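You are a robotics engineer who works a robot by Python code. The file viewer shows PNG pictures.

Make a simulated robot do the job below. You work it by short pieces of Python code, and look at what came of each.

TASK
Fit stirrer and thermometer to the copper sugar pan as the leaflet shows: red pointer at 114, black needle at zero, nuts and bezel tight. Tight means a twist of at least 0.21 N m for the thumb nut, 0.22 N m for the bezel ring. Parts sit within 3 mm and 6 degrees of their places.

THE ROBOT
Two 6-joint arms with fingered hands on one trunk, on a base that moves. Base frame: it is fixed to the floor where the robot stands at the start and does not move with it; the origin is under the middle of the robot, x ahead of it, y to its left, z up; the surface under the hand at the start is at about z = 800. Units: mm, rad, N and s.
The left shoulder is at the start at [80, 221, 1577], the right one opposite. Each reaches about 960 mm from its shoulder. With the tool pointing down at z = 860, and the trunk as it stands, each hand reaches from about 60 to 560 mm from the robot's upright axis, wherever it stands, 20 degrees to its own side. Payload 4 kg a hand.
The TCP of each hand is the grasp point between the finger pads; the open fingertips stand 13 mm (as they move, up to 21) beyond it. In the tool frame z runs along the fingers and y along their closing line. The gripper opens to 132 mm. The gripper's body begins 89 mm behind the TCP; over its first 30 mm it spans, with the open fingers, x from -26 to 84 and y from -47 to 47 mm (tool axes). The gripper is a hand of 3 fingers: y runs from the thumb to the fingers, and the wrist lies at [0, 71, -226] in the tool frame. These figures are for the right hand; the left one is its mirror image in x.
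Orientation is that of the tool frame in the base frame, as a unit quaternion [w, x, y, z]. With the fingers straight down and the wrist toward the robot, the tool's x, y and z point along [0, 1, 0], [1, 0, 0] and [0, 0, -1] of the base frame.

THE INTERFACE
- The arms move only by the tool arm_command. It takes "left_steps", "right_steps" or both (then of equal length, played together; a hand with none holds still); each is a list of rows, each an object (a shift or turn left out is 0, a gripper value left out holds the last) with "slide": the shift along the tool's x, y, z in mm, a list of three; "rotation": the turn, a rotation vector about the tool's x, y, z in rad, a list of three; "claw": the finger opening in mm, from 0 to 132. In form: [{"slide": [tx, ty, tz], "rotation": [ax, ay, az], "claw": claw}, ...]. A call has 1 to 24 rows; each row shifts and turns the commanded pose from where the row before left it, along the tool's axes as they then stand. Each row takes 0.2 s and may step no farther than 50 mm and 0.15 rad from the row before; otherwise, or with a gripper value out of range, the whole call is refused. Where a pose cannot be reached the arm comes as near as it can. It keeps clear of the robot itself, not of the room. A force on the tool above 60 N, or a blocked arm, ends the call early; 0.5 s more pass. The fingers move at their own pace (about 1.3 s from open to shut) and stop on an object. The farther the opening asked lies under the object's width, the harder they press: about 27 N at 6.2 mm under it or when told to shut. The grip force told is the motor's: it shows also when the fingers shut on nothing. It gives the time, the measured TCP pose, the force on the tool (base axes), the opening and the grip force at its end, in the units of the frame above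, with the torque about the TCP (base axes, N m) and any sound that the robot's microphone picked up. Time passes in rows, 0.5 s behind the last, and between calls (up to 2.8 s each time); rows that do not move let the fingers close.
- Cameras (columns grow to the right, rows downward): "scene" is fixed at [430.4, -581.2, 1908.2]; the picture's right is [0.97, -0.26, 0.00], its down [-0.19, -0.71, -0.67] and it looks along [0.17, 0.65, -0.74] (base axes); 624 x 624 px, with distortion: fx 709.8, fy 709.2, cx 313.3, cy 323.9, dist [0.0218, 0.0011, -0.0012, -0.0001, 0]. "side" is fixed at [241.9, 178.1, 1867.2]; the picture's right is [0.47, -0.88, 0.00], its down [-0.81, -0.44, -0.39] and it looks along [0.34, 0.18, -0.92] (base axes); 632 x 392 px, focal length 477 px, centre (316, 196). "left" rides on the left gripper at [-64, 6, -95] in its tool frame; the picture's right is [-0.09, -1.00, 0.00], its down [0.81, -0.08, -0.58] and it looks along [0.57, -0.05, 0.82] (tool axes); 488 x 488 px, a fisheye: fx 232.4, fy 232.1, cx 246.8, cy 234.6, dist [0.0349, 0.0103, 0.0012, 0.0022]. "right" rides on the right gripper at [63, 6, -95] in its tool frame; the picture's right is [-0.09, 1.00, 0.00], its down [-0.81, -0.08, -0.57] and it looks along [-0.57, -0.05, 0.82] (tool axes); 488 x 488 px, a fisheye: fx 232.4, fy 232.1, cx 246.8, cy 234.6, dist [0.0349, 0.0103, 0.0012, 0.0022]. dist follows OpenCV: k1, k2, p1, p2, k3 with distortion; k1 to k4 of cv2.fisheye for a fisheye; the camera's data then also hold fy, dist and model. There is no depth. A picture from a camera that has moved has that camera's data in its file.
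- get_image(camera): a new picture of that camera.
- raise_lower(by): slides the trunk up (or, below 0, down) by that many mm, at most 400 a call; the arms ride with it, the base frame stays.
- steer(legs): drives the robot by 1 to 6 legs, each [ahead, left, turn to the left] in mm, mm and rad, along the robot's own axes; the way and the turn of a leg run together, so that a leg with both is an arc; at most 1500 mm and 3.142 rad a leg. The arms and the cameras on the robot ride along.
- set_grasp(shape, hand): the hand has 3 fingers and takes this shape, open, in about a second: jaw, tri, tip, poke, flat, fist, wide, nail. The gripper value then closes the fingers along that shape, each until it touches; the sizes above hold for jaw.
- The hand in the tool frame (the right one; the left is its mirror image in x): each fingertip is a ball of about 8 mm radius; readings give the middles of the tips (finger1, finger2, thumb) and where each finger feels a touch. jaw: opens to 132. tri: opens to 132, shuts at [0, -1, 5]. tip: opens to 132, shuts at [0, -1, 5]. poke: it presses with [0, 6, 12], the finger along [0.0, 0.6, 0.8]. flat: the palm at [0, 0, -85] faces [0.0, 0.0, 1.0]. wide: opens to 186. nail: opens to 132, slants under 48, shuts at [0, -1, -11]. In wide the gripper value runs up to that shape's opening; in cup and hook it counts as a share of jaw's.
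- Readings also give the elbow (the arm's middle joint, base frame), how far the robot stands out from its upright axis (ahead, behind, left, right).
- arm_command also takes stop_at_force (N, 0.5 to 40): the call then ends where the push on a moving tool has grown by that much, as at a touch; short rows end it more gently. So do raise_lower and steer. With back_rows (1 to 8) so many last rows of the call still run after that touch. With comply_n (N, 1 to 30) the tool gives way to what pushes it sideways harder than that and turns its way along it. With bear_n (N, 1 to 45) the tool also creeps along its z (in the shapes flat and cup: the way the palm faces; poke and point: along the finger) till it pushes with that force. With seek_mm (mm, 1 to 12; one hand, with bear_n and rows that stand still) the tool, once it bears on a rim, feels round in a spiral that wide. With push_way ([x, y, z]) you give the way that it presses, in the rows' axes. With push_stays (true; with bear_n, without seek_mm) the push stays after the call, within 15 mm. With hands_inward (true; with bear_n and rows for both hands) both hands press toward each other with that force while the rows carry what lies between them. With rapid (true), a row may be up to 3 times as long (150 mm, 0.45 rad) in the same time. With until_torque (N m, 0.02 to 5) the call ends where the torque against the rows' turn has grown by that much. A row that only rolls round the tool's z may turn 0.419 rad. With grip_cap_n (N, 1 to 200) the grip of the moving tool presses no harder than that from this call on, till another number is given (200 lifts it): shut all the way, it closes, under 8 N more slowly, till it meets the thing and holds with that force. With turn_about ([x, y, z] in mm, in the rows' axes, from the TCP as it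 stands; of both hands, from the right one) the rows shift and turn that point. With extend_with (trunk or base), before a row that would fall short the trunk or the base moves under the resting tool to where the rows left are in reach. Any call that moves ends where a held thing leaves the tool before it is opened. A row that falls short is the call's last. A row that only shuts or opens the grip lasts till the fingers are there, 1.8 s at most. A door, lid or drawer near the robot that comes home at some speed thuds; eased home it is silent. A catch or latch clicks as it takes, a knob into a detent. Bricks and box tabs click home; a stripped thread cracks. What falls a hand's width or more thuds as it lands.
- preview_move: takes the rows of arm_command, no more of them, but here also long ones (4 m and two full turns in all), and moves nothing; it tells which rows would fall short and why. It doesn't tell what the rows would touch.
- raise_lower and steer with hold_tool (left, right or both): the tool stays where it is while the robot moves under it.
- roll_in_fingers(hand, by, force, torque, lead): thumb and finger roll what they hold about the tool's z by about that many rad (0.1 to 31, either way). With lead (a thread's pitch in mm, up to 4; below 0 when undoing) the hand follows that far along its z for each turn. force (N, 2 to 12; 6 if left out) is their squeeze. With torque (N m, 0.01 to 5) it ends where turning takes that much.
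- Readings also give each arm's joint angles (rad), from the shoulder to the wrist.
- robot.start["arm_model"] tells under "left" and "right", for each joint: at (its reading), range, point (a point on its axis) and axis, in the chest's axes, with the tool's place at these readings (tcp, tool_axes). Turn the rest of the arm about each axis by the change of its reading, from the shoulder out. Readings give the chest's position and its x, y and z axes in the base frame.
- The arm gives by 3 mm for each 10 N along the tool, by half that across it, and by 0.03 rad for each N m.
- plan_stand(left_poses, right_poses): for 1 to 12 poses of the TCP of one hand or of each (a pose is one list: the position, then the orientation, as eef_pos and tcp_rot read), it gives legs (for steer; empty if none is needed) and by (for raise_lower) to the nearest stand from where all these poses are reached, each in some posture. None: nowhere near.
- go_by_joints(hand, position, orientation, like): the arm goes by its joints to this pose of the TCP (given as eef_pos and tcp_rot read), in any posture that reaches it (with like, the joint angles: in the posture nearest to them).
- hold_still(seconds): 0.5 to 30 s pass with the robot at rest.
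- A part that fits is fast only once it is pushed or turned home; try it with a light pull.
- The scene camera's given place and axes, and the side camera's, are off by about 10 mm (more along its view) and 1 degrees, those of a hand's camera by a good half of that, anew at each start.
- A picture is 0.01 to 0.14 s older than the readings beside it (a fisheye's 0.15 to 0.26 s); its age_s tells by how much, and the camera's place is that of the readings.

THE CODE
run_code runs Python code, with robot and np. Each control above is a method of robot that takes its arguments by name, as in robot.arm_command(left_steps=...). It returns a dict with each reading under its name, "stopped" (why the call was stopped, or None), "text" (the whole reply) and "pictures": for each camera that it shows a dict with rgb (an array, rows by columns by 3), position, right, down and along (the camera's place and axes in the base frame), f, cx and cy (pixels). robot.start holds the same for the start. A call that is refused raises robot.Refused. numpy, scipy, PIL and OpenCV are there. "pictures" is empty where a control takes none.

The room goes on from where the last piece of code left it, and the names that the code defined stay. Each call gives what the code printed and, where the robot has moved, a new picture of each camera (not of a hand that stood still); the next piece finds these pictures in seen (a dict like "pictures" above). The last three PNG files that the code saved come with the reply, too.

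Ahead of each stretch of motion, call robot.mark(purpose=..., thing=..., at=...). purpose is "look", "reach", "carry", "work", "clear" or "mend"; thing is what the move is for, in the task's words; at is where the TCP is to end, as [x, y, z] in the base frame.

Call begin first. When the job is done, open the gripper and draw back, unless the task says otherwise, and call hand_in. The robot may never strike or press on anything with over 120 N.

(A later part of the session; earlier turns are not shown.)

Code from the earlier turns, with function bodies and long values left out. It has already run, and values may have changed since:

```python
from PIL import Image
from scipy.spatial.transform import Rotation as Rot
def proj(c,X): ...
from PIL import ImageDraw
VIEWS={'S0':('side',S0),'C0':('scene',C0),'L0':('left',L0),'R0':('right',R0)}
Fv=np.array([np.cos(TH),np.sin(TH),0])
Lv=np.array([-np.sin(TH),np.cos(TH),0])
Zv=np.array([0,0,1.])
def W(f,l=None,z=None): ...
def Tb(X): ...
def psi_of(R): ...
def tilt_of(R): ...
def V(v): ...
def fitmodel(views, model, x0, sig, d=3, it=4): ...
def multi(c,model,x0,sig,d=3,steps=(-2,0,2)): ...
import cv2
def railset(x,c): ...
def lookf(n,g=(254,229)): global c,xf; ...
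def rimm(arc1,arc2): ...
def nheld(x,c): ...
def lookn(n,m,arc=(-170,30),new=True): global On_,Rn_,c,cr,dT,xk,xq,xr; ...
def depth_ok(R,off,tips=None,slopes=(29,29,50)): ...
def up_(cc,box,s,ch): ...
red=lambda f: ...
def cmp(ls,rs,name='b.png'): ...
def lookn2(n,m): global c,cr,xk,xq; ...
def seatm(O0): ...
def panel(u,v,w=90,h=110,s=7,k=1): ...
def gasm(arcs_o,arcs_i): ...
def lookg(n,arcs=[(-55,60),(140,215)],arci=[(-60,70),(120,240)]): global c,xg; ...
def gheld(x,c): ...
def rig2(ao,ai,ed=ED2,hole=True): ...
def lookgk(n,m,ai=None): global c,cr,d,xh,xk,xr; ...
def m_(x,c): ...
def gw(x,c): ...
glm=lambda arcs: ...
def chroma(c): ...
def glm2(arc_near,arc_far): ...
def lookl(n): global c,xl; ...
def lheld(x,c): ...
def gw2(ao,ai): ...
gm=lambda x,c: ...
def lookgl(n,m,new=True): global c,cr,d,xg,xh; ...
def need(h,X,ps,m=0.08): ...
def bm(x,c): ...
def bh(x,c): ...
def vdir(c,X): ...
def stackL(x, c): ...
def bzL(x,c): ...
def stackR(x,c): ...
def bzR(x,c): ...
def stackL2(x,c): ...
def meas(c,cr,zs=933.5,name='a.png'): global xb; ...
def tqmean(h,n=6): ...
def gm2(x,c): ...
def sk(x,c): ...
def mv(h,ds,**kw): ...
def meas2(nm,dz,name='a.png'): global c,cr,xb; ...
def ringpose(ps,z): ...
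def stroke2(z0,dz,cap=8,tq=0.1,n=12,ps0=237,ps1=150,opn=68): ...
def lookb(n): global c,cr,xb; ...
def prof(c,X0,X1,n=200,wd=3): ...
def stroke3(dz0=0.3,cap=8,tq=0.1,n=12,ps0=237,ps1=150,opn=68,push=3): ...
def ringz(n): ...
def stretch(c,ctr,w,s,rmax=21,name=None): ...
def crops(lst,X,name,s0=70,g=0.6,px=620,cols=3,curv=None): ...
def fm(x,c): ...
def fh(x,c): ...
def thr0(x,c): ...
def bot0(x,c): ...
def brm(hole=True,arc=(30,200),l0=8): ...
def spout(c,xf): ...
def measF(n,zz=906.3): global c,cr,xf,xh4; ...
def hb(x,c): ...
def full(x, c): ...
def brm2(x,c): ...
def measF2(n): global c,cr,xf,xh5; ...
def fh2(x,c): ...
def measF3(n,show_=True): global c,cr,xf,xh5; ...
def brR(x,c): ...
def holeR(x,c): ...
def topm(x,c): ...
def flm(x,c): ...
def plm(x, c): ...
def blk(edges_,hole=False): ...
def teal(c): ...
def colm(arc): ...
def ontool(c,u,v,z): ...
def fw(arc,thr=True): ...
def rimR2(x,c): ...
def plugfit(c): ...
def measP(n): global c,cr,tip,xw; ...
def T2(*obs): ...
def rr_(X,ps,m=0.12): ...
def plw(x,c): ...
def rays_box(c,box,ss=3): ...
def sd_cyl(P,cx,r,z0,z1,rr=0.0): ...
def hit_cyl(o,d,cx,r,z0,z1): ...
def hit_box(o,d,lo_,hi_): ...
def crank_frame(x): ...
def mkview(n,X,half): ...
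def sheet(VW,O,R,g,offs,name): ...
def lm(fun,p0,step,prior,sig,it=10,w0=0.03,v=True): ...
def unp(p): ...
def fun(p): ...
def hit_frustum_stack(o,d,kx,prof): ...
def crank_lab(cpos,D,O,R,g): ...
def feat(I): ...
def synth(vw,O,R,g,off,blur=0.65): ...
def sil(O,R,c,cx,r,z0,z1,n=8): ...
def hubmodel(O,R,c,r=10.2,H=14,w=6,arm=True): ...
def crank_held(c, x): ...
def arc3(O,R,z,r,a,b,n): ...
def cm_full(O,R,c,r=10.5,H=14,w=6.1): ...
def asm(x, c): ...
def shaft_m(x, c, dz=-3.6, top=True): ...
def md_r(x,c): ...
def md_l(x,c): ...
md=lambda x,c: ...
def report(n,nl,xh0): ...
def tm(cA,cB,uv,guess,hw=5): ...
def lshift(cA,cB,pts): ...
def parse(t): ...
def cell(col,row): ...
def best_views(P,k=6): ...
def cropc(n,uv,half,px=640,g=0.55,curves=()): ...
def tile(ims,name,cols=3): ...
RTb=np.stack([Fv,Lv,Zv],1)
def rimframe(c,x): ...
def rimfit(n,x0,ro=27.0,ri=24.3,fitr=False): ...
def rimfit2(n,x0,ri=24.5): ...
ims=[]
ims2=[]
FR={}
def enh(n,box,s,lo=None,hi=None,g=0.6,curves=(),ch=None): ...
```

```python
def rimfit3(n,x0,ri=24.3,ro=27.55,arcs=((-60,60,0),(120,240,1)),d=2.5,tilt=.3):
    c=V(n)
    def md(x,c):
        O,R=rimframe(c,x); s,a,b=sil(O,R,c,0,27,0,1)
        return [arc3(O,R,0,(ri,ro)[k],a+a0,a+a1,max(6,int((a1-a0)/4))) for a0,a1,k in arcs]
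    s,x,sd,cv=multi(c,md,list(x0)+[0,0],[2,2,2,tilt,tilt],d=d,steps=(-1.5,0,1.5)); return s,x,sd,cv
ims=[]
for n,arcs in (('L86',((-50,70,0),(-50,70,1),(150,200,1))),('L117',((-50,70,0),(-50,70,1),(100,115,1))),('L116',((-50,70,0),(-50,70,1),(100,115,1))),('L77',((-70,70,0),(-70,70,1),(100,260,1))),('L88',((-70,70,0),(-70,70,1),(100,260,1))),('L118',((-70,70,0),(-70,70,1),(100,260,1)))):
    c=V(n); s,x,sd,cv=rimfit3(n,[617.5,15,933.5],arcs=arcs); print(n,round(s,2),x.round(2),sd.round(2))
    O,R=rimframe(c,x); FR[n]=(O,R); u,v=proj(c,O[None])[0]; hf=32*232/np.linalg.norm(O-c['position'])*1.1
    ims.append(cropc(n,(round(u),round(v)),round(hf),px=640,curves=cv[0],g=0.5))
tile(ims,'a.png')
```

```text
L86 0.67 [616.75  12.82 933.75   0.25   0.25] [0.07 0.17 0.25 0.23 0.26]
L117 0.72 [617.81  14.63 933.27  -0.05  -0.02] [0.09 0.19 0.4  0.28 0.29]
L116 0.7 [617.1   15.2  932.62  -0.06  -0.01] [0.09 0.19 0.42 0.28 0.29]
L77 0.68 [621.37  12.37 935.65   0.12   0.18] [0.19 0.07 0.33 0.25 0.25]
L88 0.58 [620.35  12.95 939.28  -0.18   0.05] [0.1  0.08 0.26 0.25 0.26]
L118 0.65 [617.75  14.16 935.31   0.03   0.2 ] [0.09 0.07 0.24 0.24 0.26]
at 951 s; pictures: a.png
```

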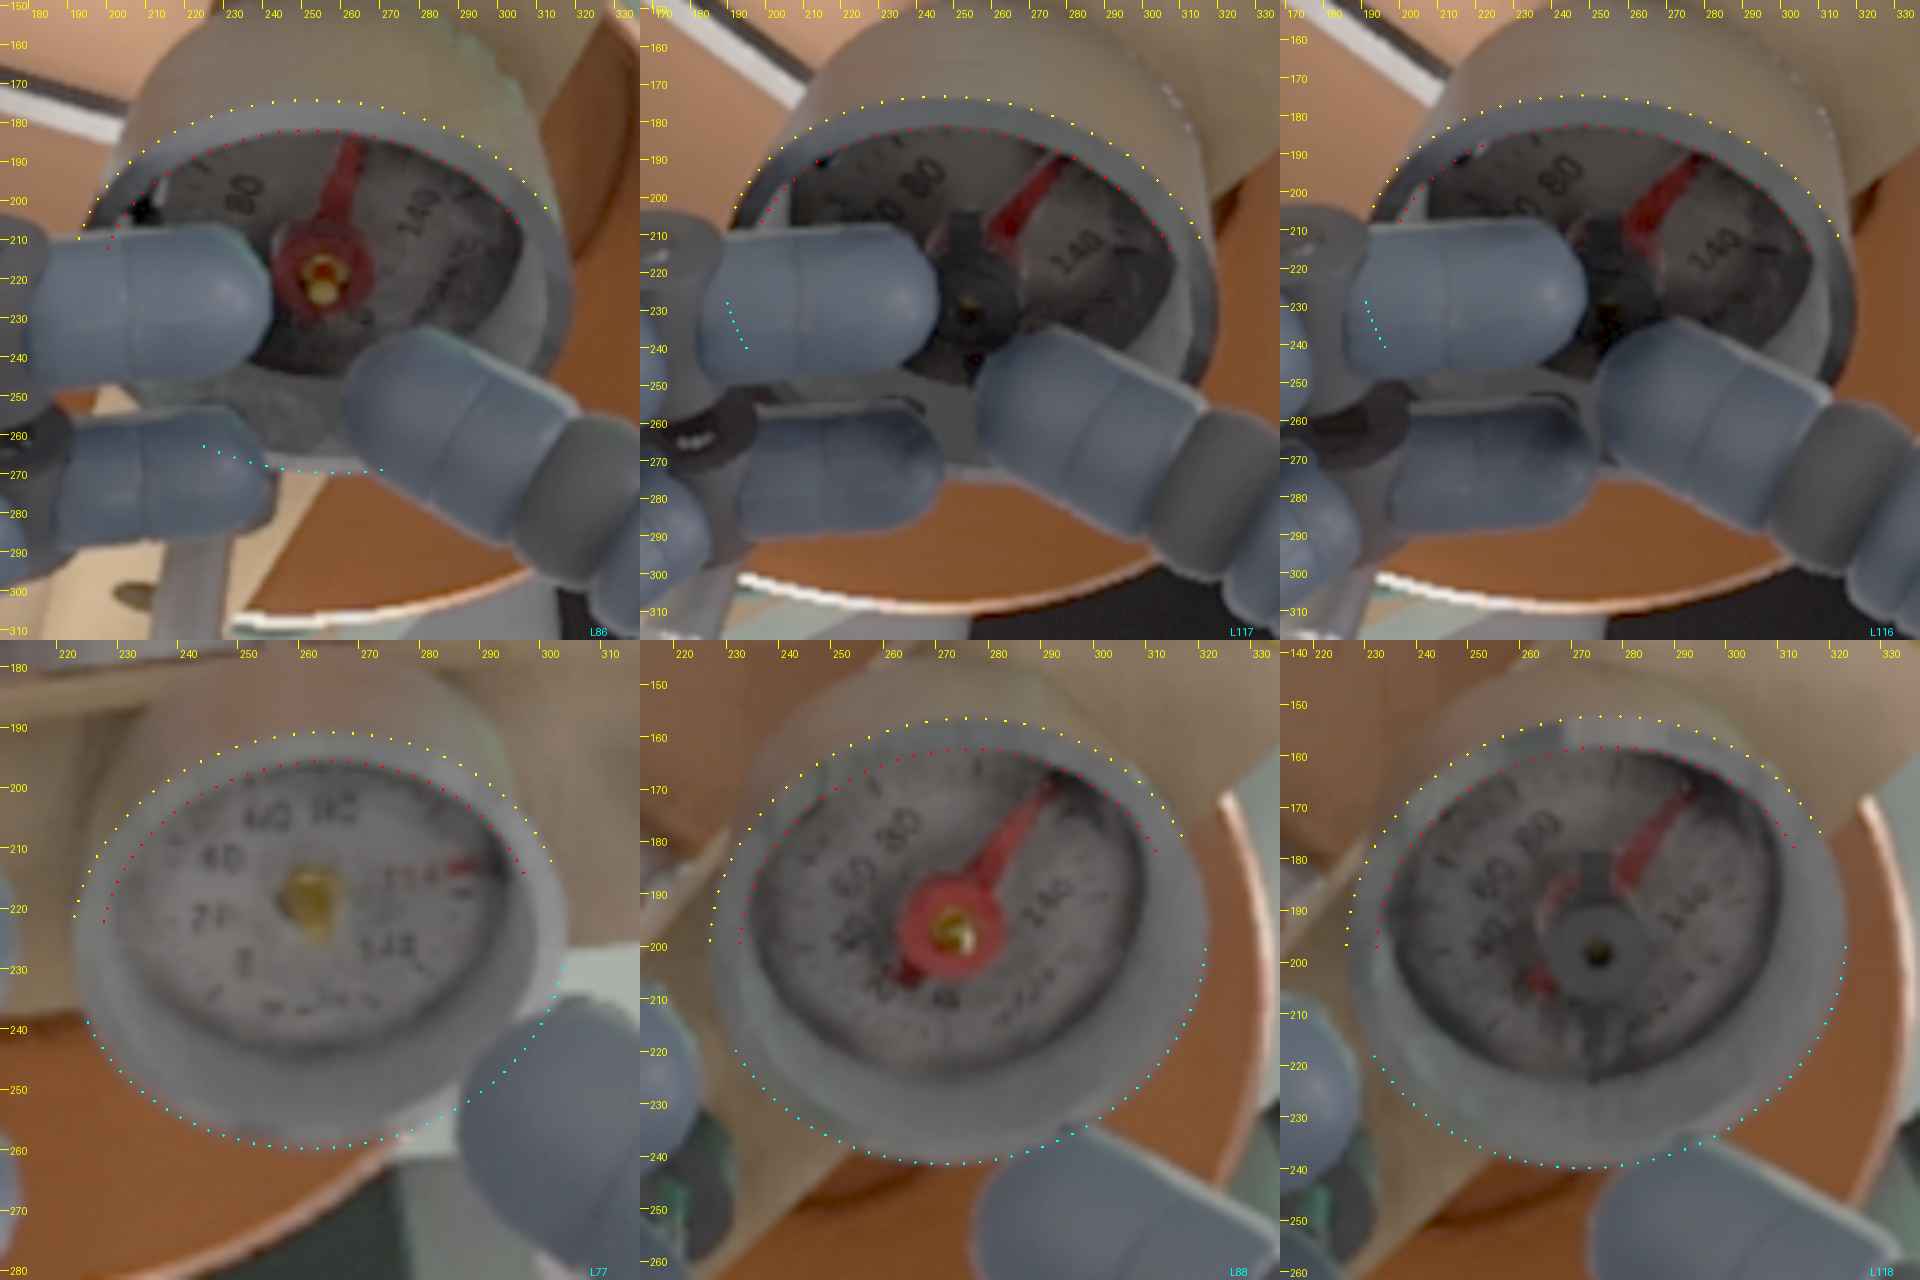

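```python
for n,arcs in (('L86',((-50,70,0),(-50,70,1),(165,195,1),(-105,-70,1))),('L117',((-50,70,0),(-50,70,1),(175,190,1),(-105,-70,1))),('L116',((-50,70,0),(-50,70,1),(180,190,1),(-105,-70,1)))):
    c=V(n); s,x,sd,cv=rimfit3(n,[617.3,14.5,933.3],arcs=arcs,tilt=0.6); print(n,round(s,2),x.round(2),sd.round(2)); FR[n]=rimframe(c,x)
def zof(n,uv):
    c=V(n); O,R=FR[n]; zs=np.arange(-25,5,0.05); P=proj(c,O+zs[:,None]*R[:,2]); d=np.linalg.norm(P-np.array(uv),axis=1); j=d.argmin(); return round(zs[j],2),round(d[j],2)
def circfit(n,z0,r0,arcs,d=1.5,fixr=False):
    c=V(n); O,R=FR[n]; s,a,b=sil(O,R,c,0,7,0,1); e=R@np.array([-np.sin(np.radians(a)),np.cos(np.radians(a)),0])
    def md(x,c): return [arc3(O+e*x[2],R,x[0],x[1],a+a0,a+a1,max(5,int((a1-a0)/8))) for a0,a1 in arcs]
    x,sd,cv=fitmodel([c],md,[z0,r0,0],[2,0.01 if fixr else .5,.5],d=d,it=5); return x.round(2),sd.round(2),cv[0]
o={}
o['a']=circfit('L86',-9,7,((-80,-20),(25,70),(195,270))); print('L86 red top',o['a'][:2])
o['a2']=circfit('L86',-13,7,((20,75),(-60,-25)),fixr=True); print('L86 red bottom',o['a2'][:2])
o['b']=circfit('L86',-5,1.8,((90,270),)); print('L86 tip',o['b'][:2])
o['b2']=circfit('L86',-9,3.2,((-100,100),)); print('L86 shoulder',o['b2'][:2])
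o['c']=circfit('L88',-8,7,((-80,-45),(10,130),(175,280))); print('L88 red top',o['c'][:2])
o['d']=circfit('L118',-2.5,6.5,((-40,40),(110,160),(200,270))); print('L118 needle top',o['d'][:2])
o['e']=circfit('L118',-2.5,1.8,((0,350),)); print('L118 needle hole',o['e'][:2])
o['f']=circfit('L117',-2.5,1.8,((70,290),)); print('L117 needle hole',o['f'][:2])
o['g']=circfit('L117',-2.5,6.6,((-110,-10),(130,170))); print('L117 needle top',o['g'][:2])
o['h']=circfit('L117',-6.5,6.6,((-65,-22),(25,45)),fixr=True); print('L117 needle bottom',o['h'][:2])
o['i']=circfit('L117',-13,7,((22,70),(-80,-60)),fixr=True); print('L117 red bottom',o['i'][:2])
tile([enh('L86',(233,198,278,243),14,0,70,curves=o['a'][2]+o['a2'][2]+o['b'][2]+o['b2'][2]),enh('L117',(233,200,278,245),14,0,50,curves=o['f'][2]+o['g'][2]+o['h'][2]+o['i'][2]),enh('L118',(253,172,298,217),14,0,60,curves=o['d'][2]+o['e'][2]),
 enh('L86',(233,198,278,243),14,0,70),enh('L117',(233,200,278,245),14,0,50),enh('L118',(253,172,298,217),14,0,60)],'a.png')
print(zof('L86',(255.4,223.6)),zof('L117',(253.8,230)),zof('L118',(275.2,198.4)),zof('L88',(273,196.9)))
```

```text
L86 0.68 [616.76  12.9  933.68   0.51   0.2 ] [0.07 0.14 0.21 0.25 0.34]
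L117 0.72 [617.82  14.44 933.52  -0.2    0.03] [0.09 0.11 0.22 0.31 0.33]
L116 0.7 [617.02  15.11 932.19  -1.34  -0.1 ] [0.09 0.11 0.22 0.29 0.33]
L86 red top (array([-8.47,  6.72,  0.72]), array([0.19, 0.1 , 0.13]))
L86 red bottom (array([-10.91,   7.  ,  -0.15]), array([0.36, 0.01, 0.17]))
L86 tip (array([-4.58,  1.56, -0.06]), array([0.18, 0.1 , 0.07]))
L86 shoulder (array([-8.27,  2.61, -0.03]), array([0.16, 0.08, 0.07]))
L88 red top (array([-8.25,  6.18,  0.36]), array([0.25, 0.07, 0.08]))
L118 needle top (array([-2.  ,  6.02, -0.33]), array([0.21, 0.09, 0.14]))
L118 needle hole (array([-2.42,  1.51, -0.09]), array([0.14, 0.05, 0.07]))
L117 needle hole (array([-1.54,  1.62, -0.54]), array([0.14, 0.07, 0.07]))
L117 needle top (array([-2.14,  6.26,  0.02]), array([0.17, 0.13, 0.17]))
L117 needle bottom (array([-5.9 ,  6.6 ,  0.61]), array([0.2 , 0.01, 0.15]))
L117 red bottom (array([-10.97,   7.  ,   0.72]), array([0.32, 0.01, 0.13]))
(np.float64(-4.8), np.float64(0.09)) (np.float64(-2.15), np.float64(0.59)) (np.float64(-2.4), np.float64(0.02)) (np.float64(-8.3), np.float64(0.54))
at 951 s; pictures: a.png
```

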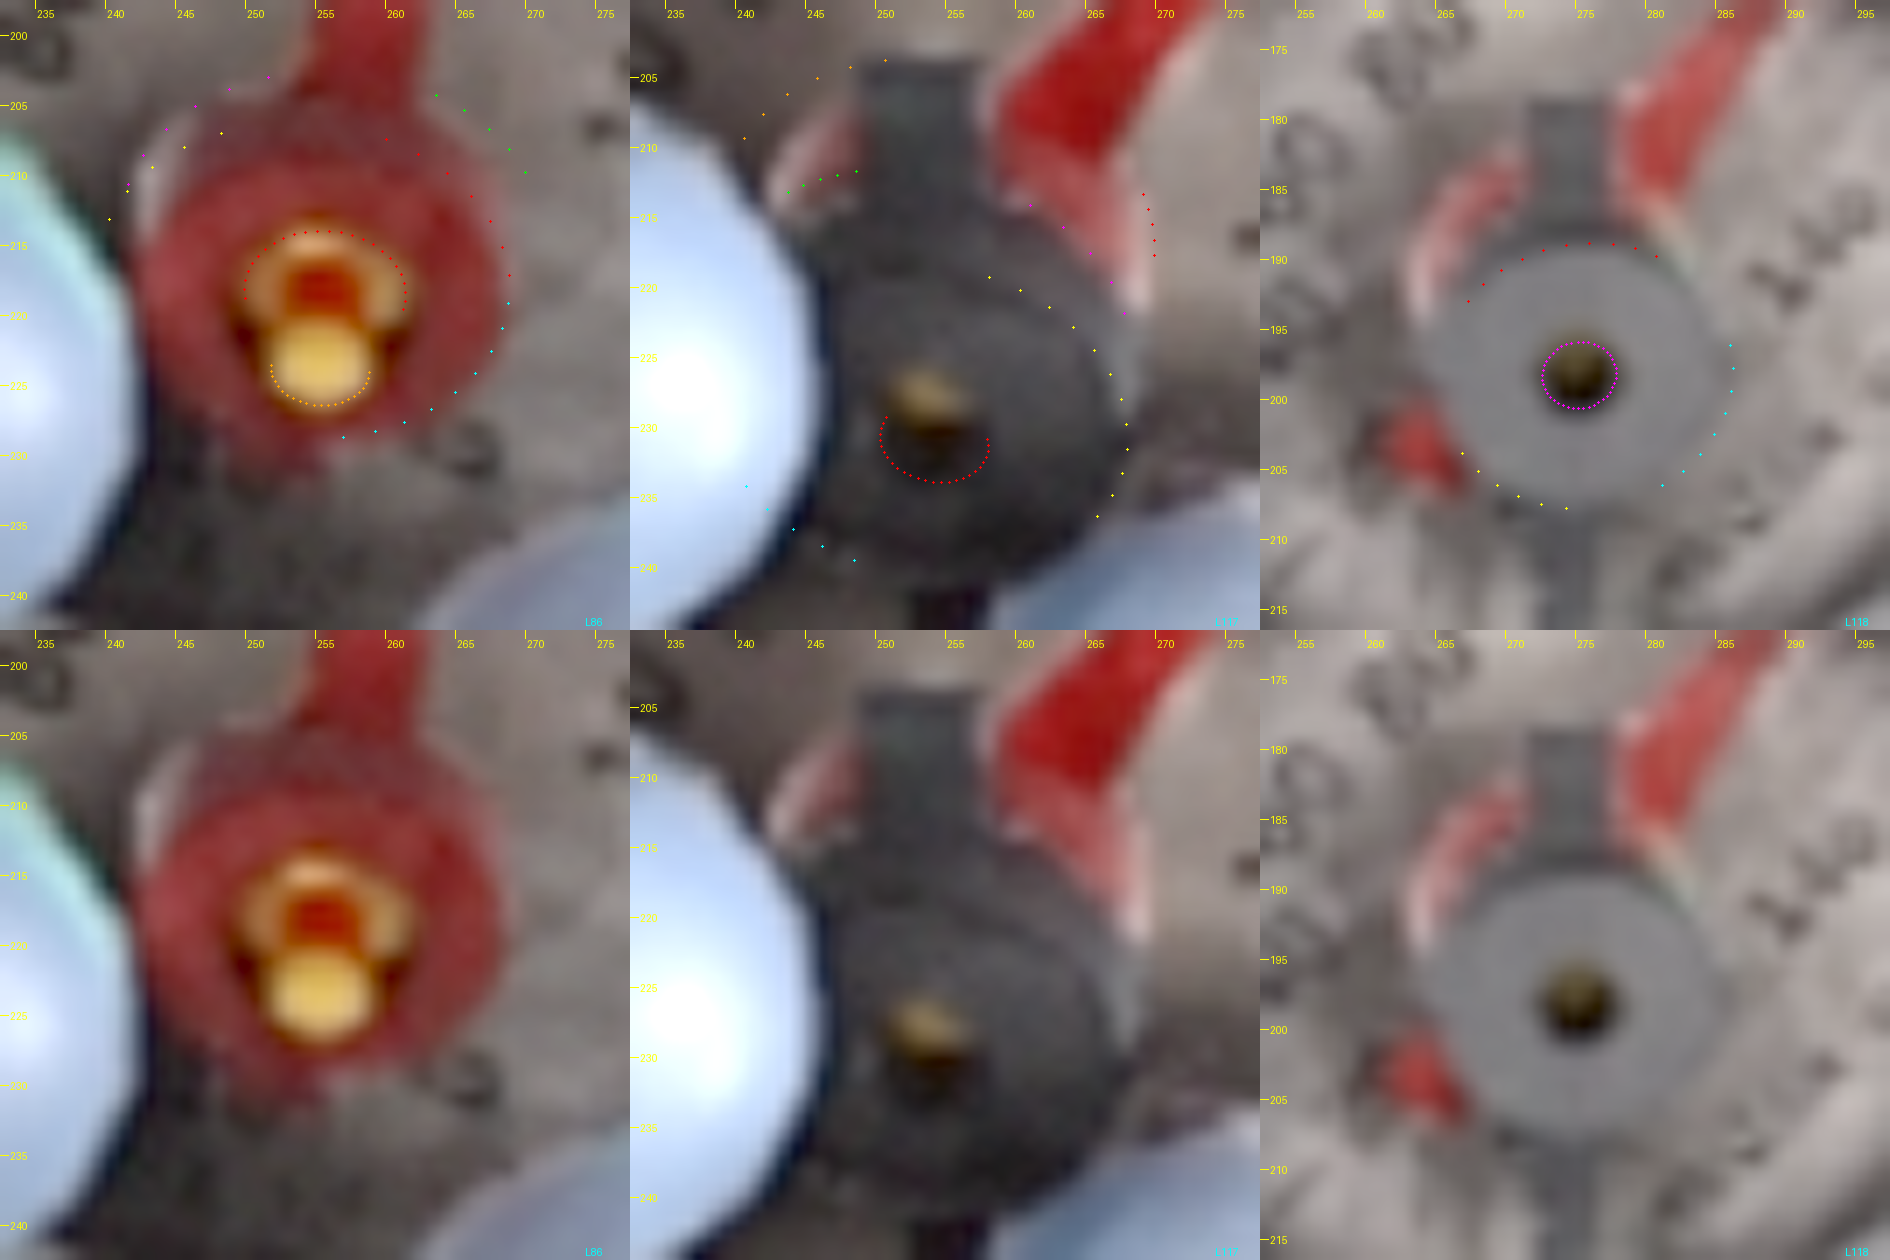

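```python
tile([enh('L184',(185,375,235,425),13),enh('L184',(222,372,282,432),11).resize((650,650)),enh('L184',(148,385,208,445),11).resize((650,650)),
      enh('L186',(190,290,240,340),13),enh('L186',(220,272,280,332),11).resize((650,650)),enh('R80',(235,365,305,415),9).resize((650,464))],'a.png')
for n,(cam,c_) in VIEWS.items():
    if cam=='left' and 'tool' in c_:
        P=Tb(c_['tool'][0]); k=int(''.join(ch for ch in n if ch.isdigit()) or 0)
        if 10<=k<=22 or 160<=k<=184: print(n,P.round(0),round(psi_of(c_['tool'][1])),round(tilt_of(c_['tool'][1])),'gap %.0f'%(c_['tips'][0][1]-c_['tips'][2][1]-16),end=' || ')
```

```text
L10 [595. 335. 925.] -138 0 gap 45 || L11 [596. 335. 925.] -138 0 gap 45 || L12 [596. 335. 925.] -138 0 gap 45 || L13 [596. 335. 925.] -138 0 gap 45 || L14 [798. 435. 861.] -140 0 gap 42 || L15 [798. 434. 834.] -140 0 gap 20 || L16 [ 624.   65. 1002.] -160 0 gap 19 || L17 [620.  73. 975.] -160 0 gap 19 || L18 [619.  75. 932.] -160 0 gap 20 || L19 [618.  75. 916.] -160 0 gap 20 || L20 [650. 141. 995.] -155 0 gap 132 || L21 [807. 355. 841.] -120 0 gap 34 || L22 [806. 356. 838.] -76 0 gap 35 || L160 [774. 523. 886.] -118 0 gap 48 || L161 [617. 141. 975.] -155 0 gap 48 || L162 [614. 145. 947.] -155 0 gap 48 || L163 [615. 147. 946.] -155 0 gap 48 || L164 [616. 147. 942.] -155 0 gap 45 || L165 [616. 147. 942.] -155 0 gap 45 || L166 [619. 147. 943.] -155 0 gap 45 || L167 [620. 147. 941.] -155 0 gap 46 || L168 [620. 147. 939.] -155 0 gap 46 || L169 [621. 146. 940.] -155 0 gap 46 || L170 [621. 146. 938.] -155 0 gap 46 || L171 [619. 146. 931.] -155 0 gap 47 || L172 [618. 146. 931.] -155 0 gap 62 || L173 [777. 317. 882.] -132 0 gap 30 || L174 [775. 321. 858.] -132 3 gap 25 || L175 [775. 322. 860.] -132 3 gap 5 || L176 [775. 323. 885.] -132 3 gap 5 || L177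 [617. 146. 971.] -148 0 gap 5 || L178 [616. 147. 950.] -148 0 gap 5 || L179 [616. 148. 948.] -148 0 gap 5 || L180 [616. 148. 945.] -148 0 gap 5 || L181 [616. 148. 939.] -148 0 gap 5 || L182 [616. 148. 939.] -148 0 gap 1 || L183 [616. 148. 969.] -148 0 gap 27 || L184 [535. 238. 878.] -144 0 gap 100 ||
at 951 s; pictures: a.png
```

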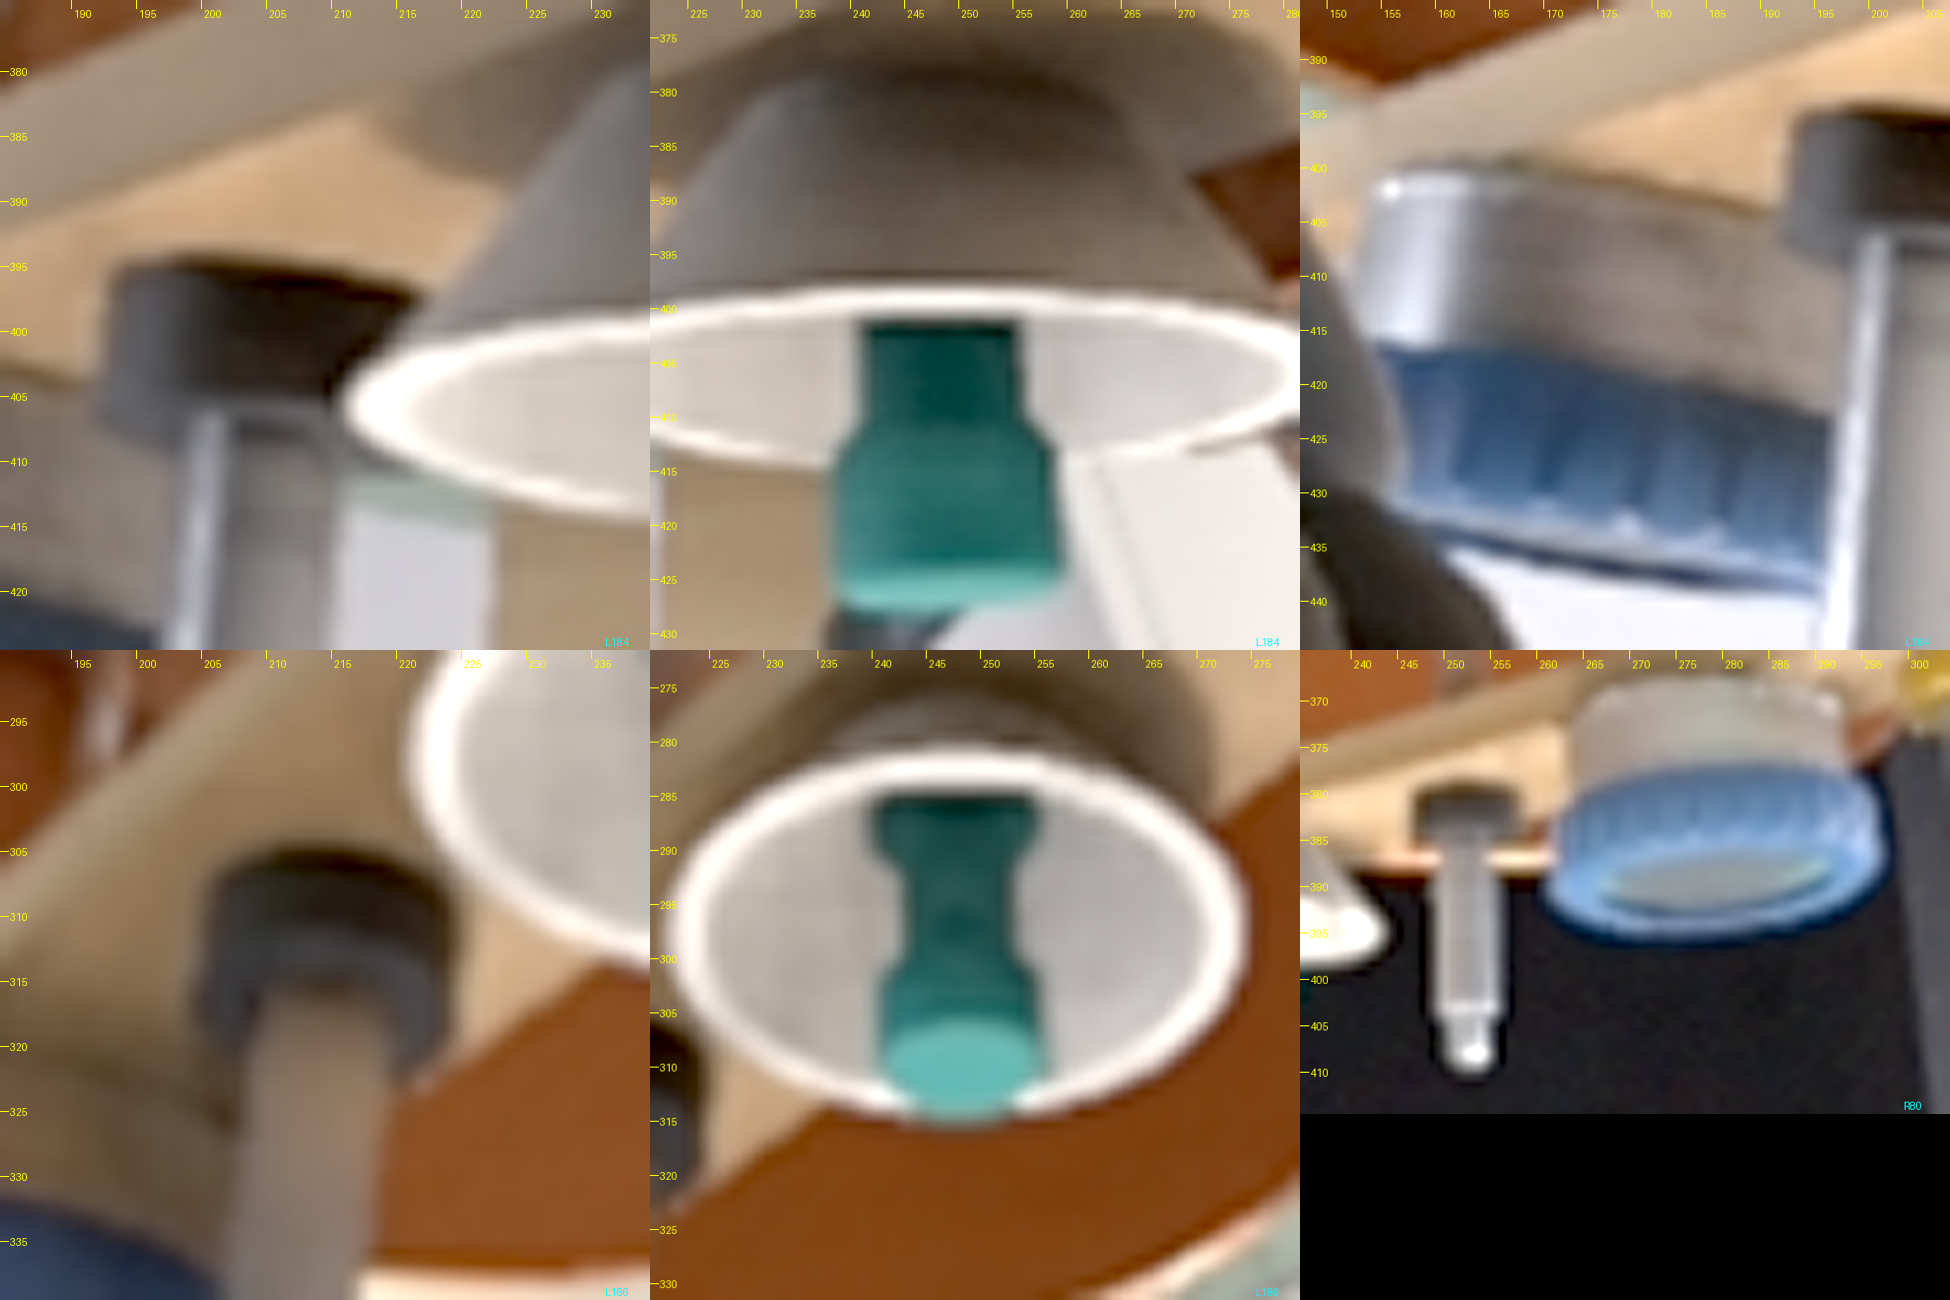

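```python
tile([cropc(n,(250,215),50,px=480,g=0.45) for n in ('L14','L15','L16','L17','L18','L19','L173','L174','L176','L177','L181','L183')],'a.png',4)
ks=list(VIEWS.keys()); print(ks[:ks.index('L24')])
```

```text
['S0', 'C0', 'L0', 'R0', 'L1', 'R1', 'S1', 'C1', 'L2', 'R2', 'L3', 'R3', 'L4', 'L5', 'L6', 'L7', 'L8', 'L9', 'L9b', 'R4', 'L10', 'C2', 'R5', 'R6', 'R7', 'R8', 'R9', 'R10', 'R11', 'R12', 'R13', 'R14', 'R15', 'L11', 'C3', 'R16', 'L12', 'C4', 'R17', 'L13', 'C5', 'L14', 'R18', 'L15', 'L16', 'L17', 'L18', 'L19', 'L20', 'L21', 'L22', 'L23']
at 951 s; pictures: a.png
```

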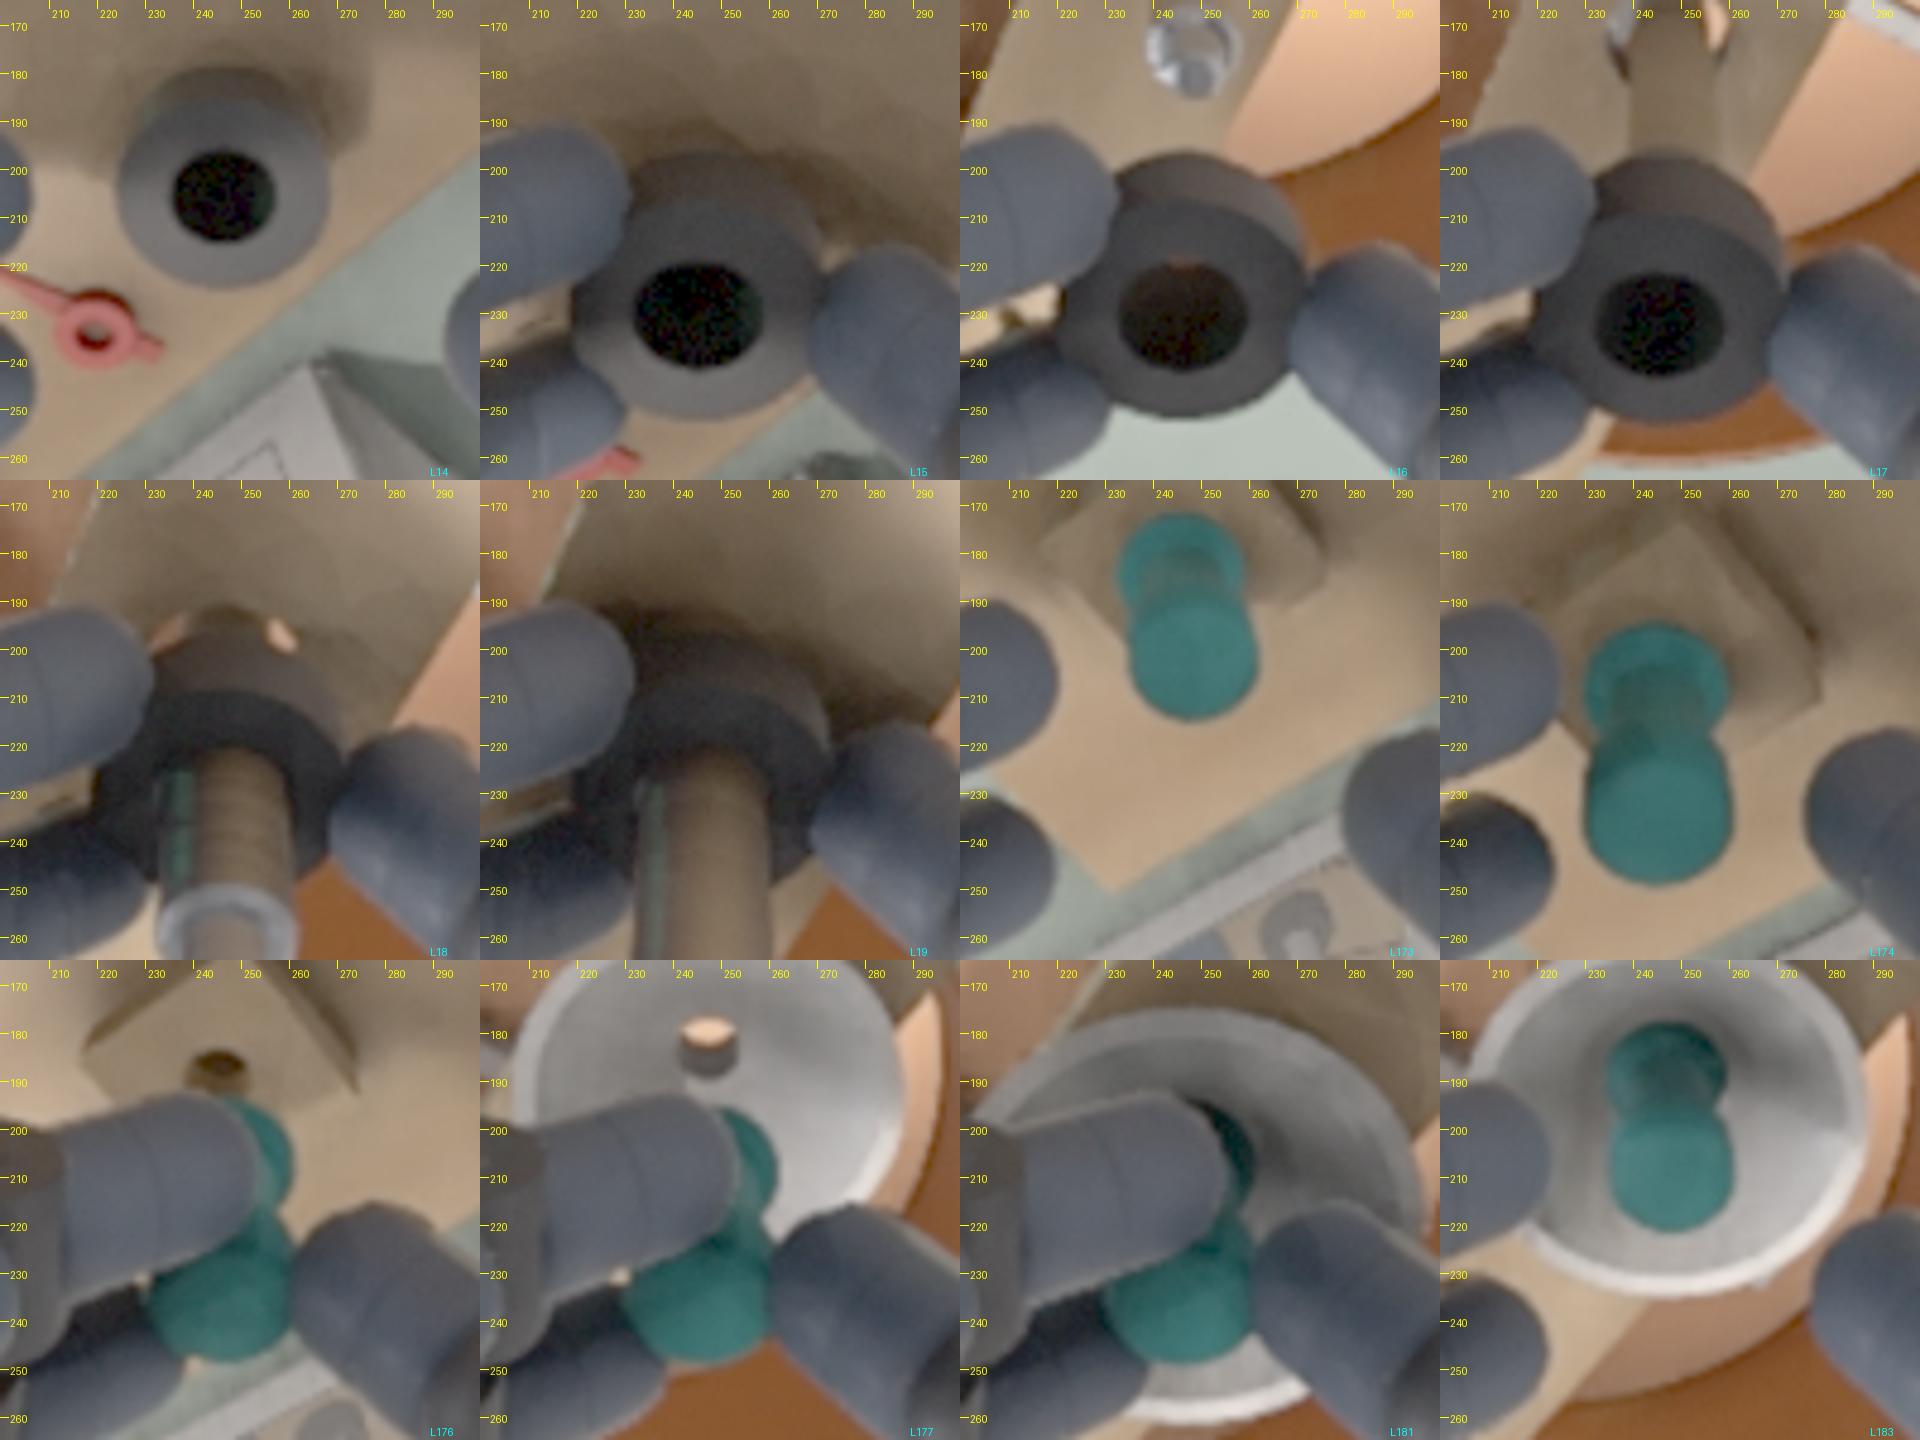

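```python
tile([enh('L177',(200,150,295,245),7),enh('L172',(185,160,310,285),5).resize((665,665)),enh('L161',(185,160,310,285),5).resize((665,665)),
      enh('L174',(215,185,280,255),10).resize((665,716)).crop((0,0,665,665)),enh('L183',(200,150,295,245),7),enh('L160',(185,160,310,285),5).resize((665,665))],'a.png')
for n in ('R_178','R_182','R77','R76'):
    c_=V(n); print(n,proj(c_,W([616.6,140,925])[None]),np.linalg.norm(c_['position']-W([616.6,140,925])))
```

```text
R_178 [[292.65 343.07]] 401.4570164107811
R_182 [[292.65 343.07]] 401.4570164107811
R77 [[292.65 343.07]] 401.4570164107811
R76 [[292.65 343.07]] 401.4570164107811
at 951 s; pictures: a.png
```

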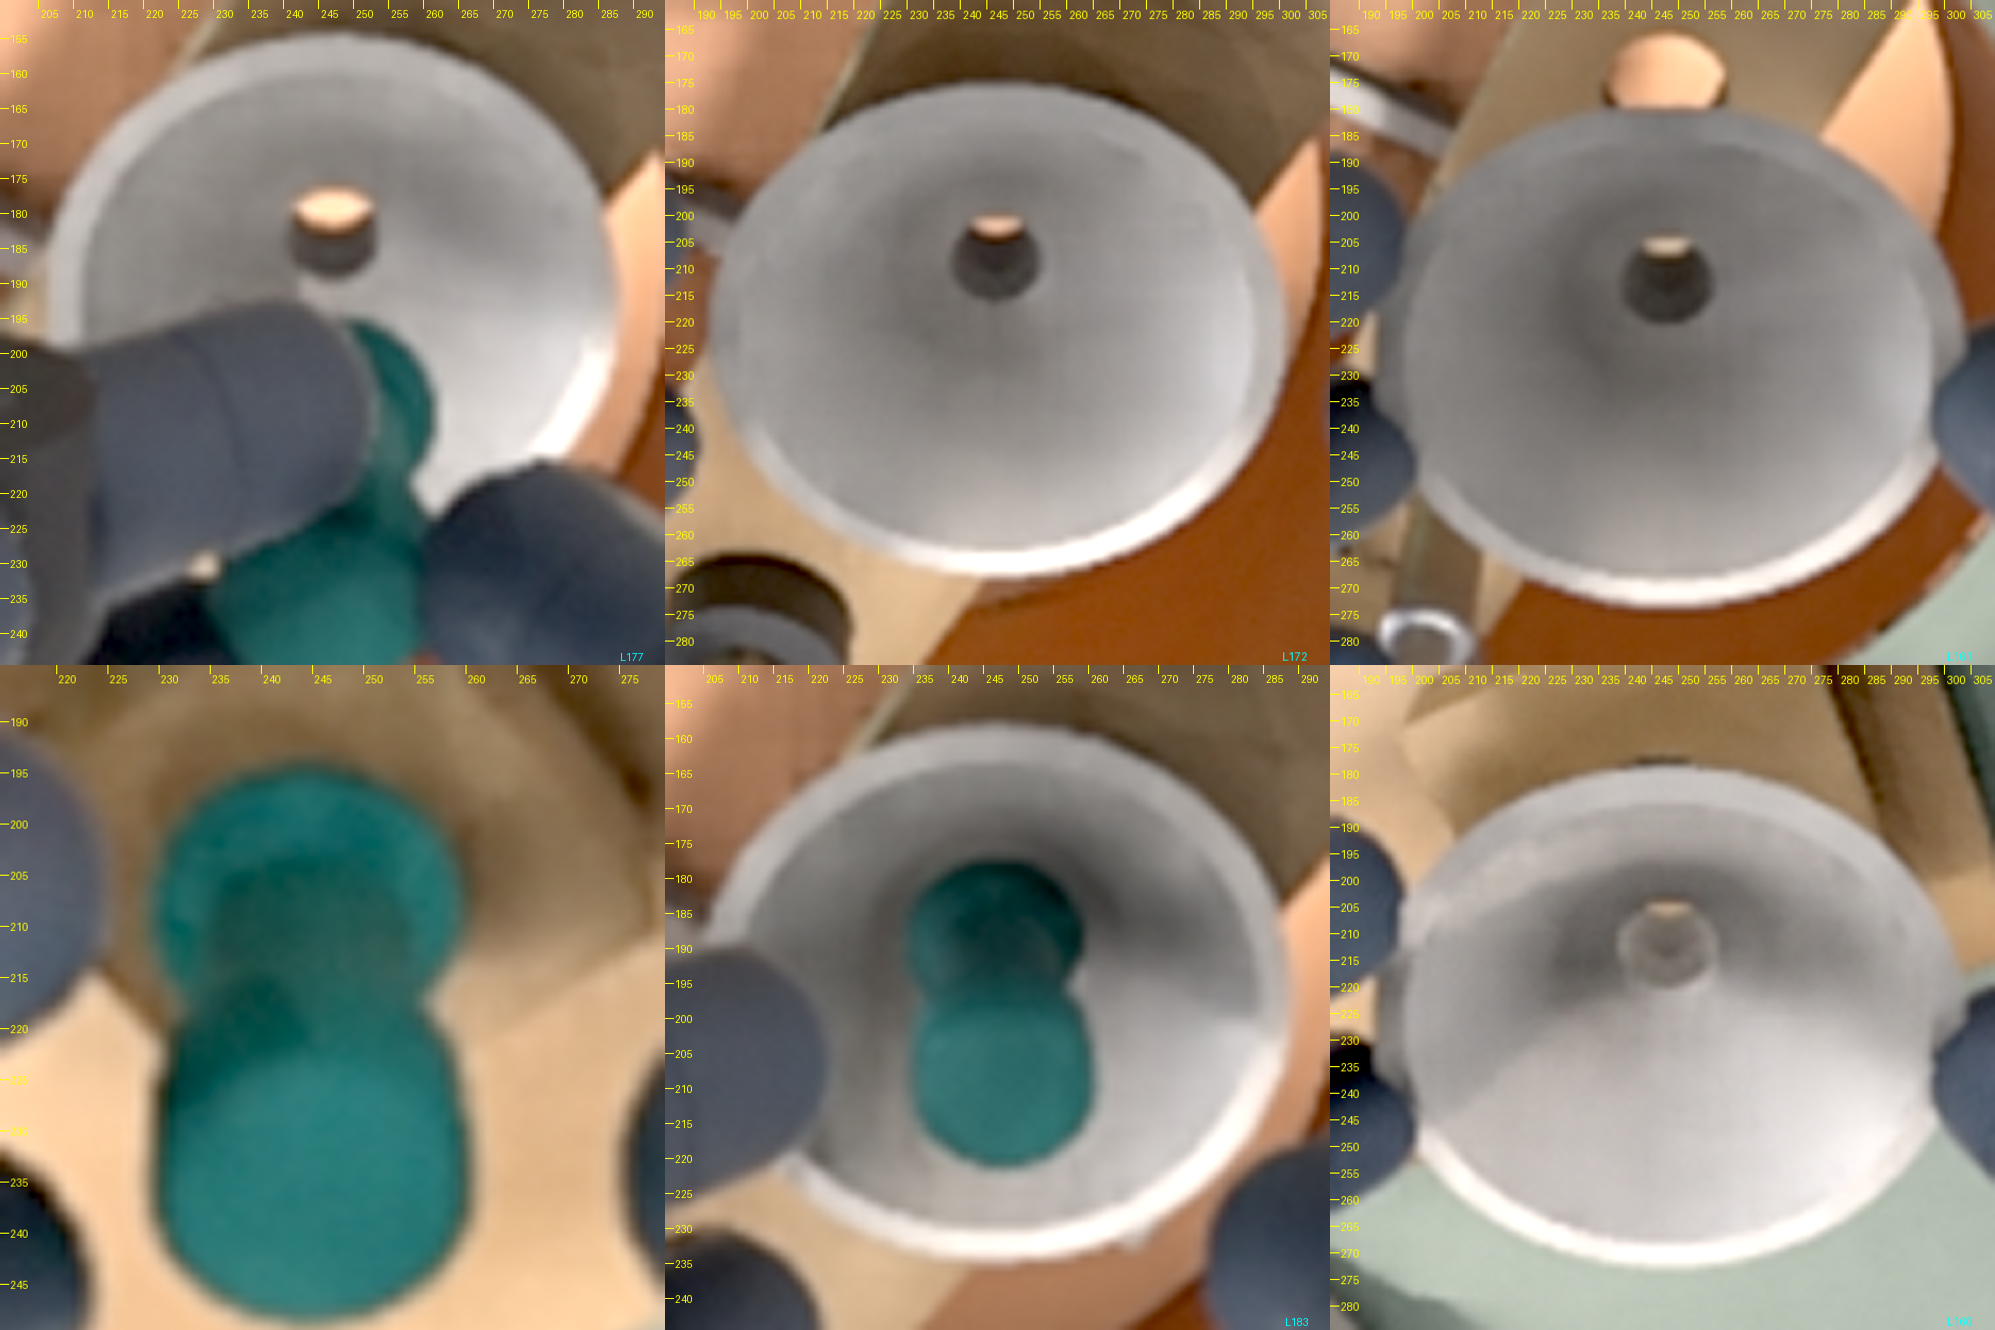

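```python
def rimfitF(n,arcs,ro=27.0,x0=(616.6,140,924)):
    c=V(n)
    def md(x,c):
        O,R=rimframe(c,x); s,a,b=sil(O,R,c,0,27,0,1)
        return [arc3(O,R,0,ro,a+a0,a+a1,max(6,int((a1-a0)/4))) for a0,a1 in arcs]
    s,x,sd,cv=multi(c,md,list(x0)+[0,0],[3,3,3,.5,.5],d=3,steps=(-3,0,3)); FR[n]=rimframe(c,x); print(n,round(s,2),x.round(2)); return cv[0]
c1=rimfitF('L172',((-180,180),)); c2=rimfitF('L183',((-180,80),(140,180)))
h1=circfit('L172',-17,4.7,((50,310),),d=2.5); print('hole',h1[:2])
h2=circfit('L172',0,24.3,((110,250),),d=2); print('inner rim',h2[:2])
h3=circfit('L183',-11,8.5,((-110,110),),d=3); print('collar',h3[:2])
h4=circfit('L183',15,7.5,((90,270),),d=3); print('top',h4[:2])
tile([cropc('L172',(246,221),60,curves=c1+h1[2]+h2[2]),cropc('L183',(246,196),45,curves=c2+h3[2]+h4[2])],'a.png',2)
# plug on its block, seen from the side earlier
tile([cropc(n,proj(V(n),W([775,322,845])[None])[0].round(),22,px=480) for n in ('L14','L21','L22','L78','L51','L58','L119','L61')],'b.png',4)
```

```text
L172 0.79 [616.67 145.89 925.03  -0.41  -0.49]
L183 0.81 [616.78 145.43 927.2   -0.27  -0.38]
hole (array([-19.25,   4.69,   0.32]), array([0.19, 0.06, 0.07]))
inner rim (array([-0.64, 24.11,  0.13]), array([0.47, 0.34, 0.13]))
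collar (array([-16.12,   8.72,   0.18]), array([0.39, 0.09, 0.1 ]))
top (array([14.36,  7.45, -0.62]), array([0.36, 0.15, 0.09]))
at 951 s; pictures: a.png, b.png
```

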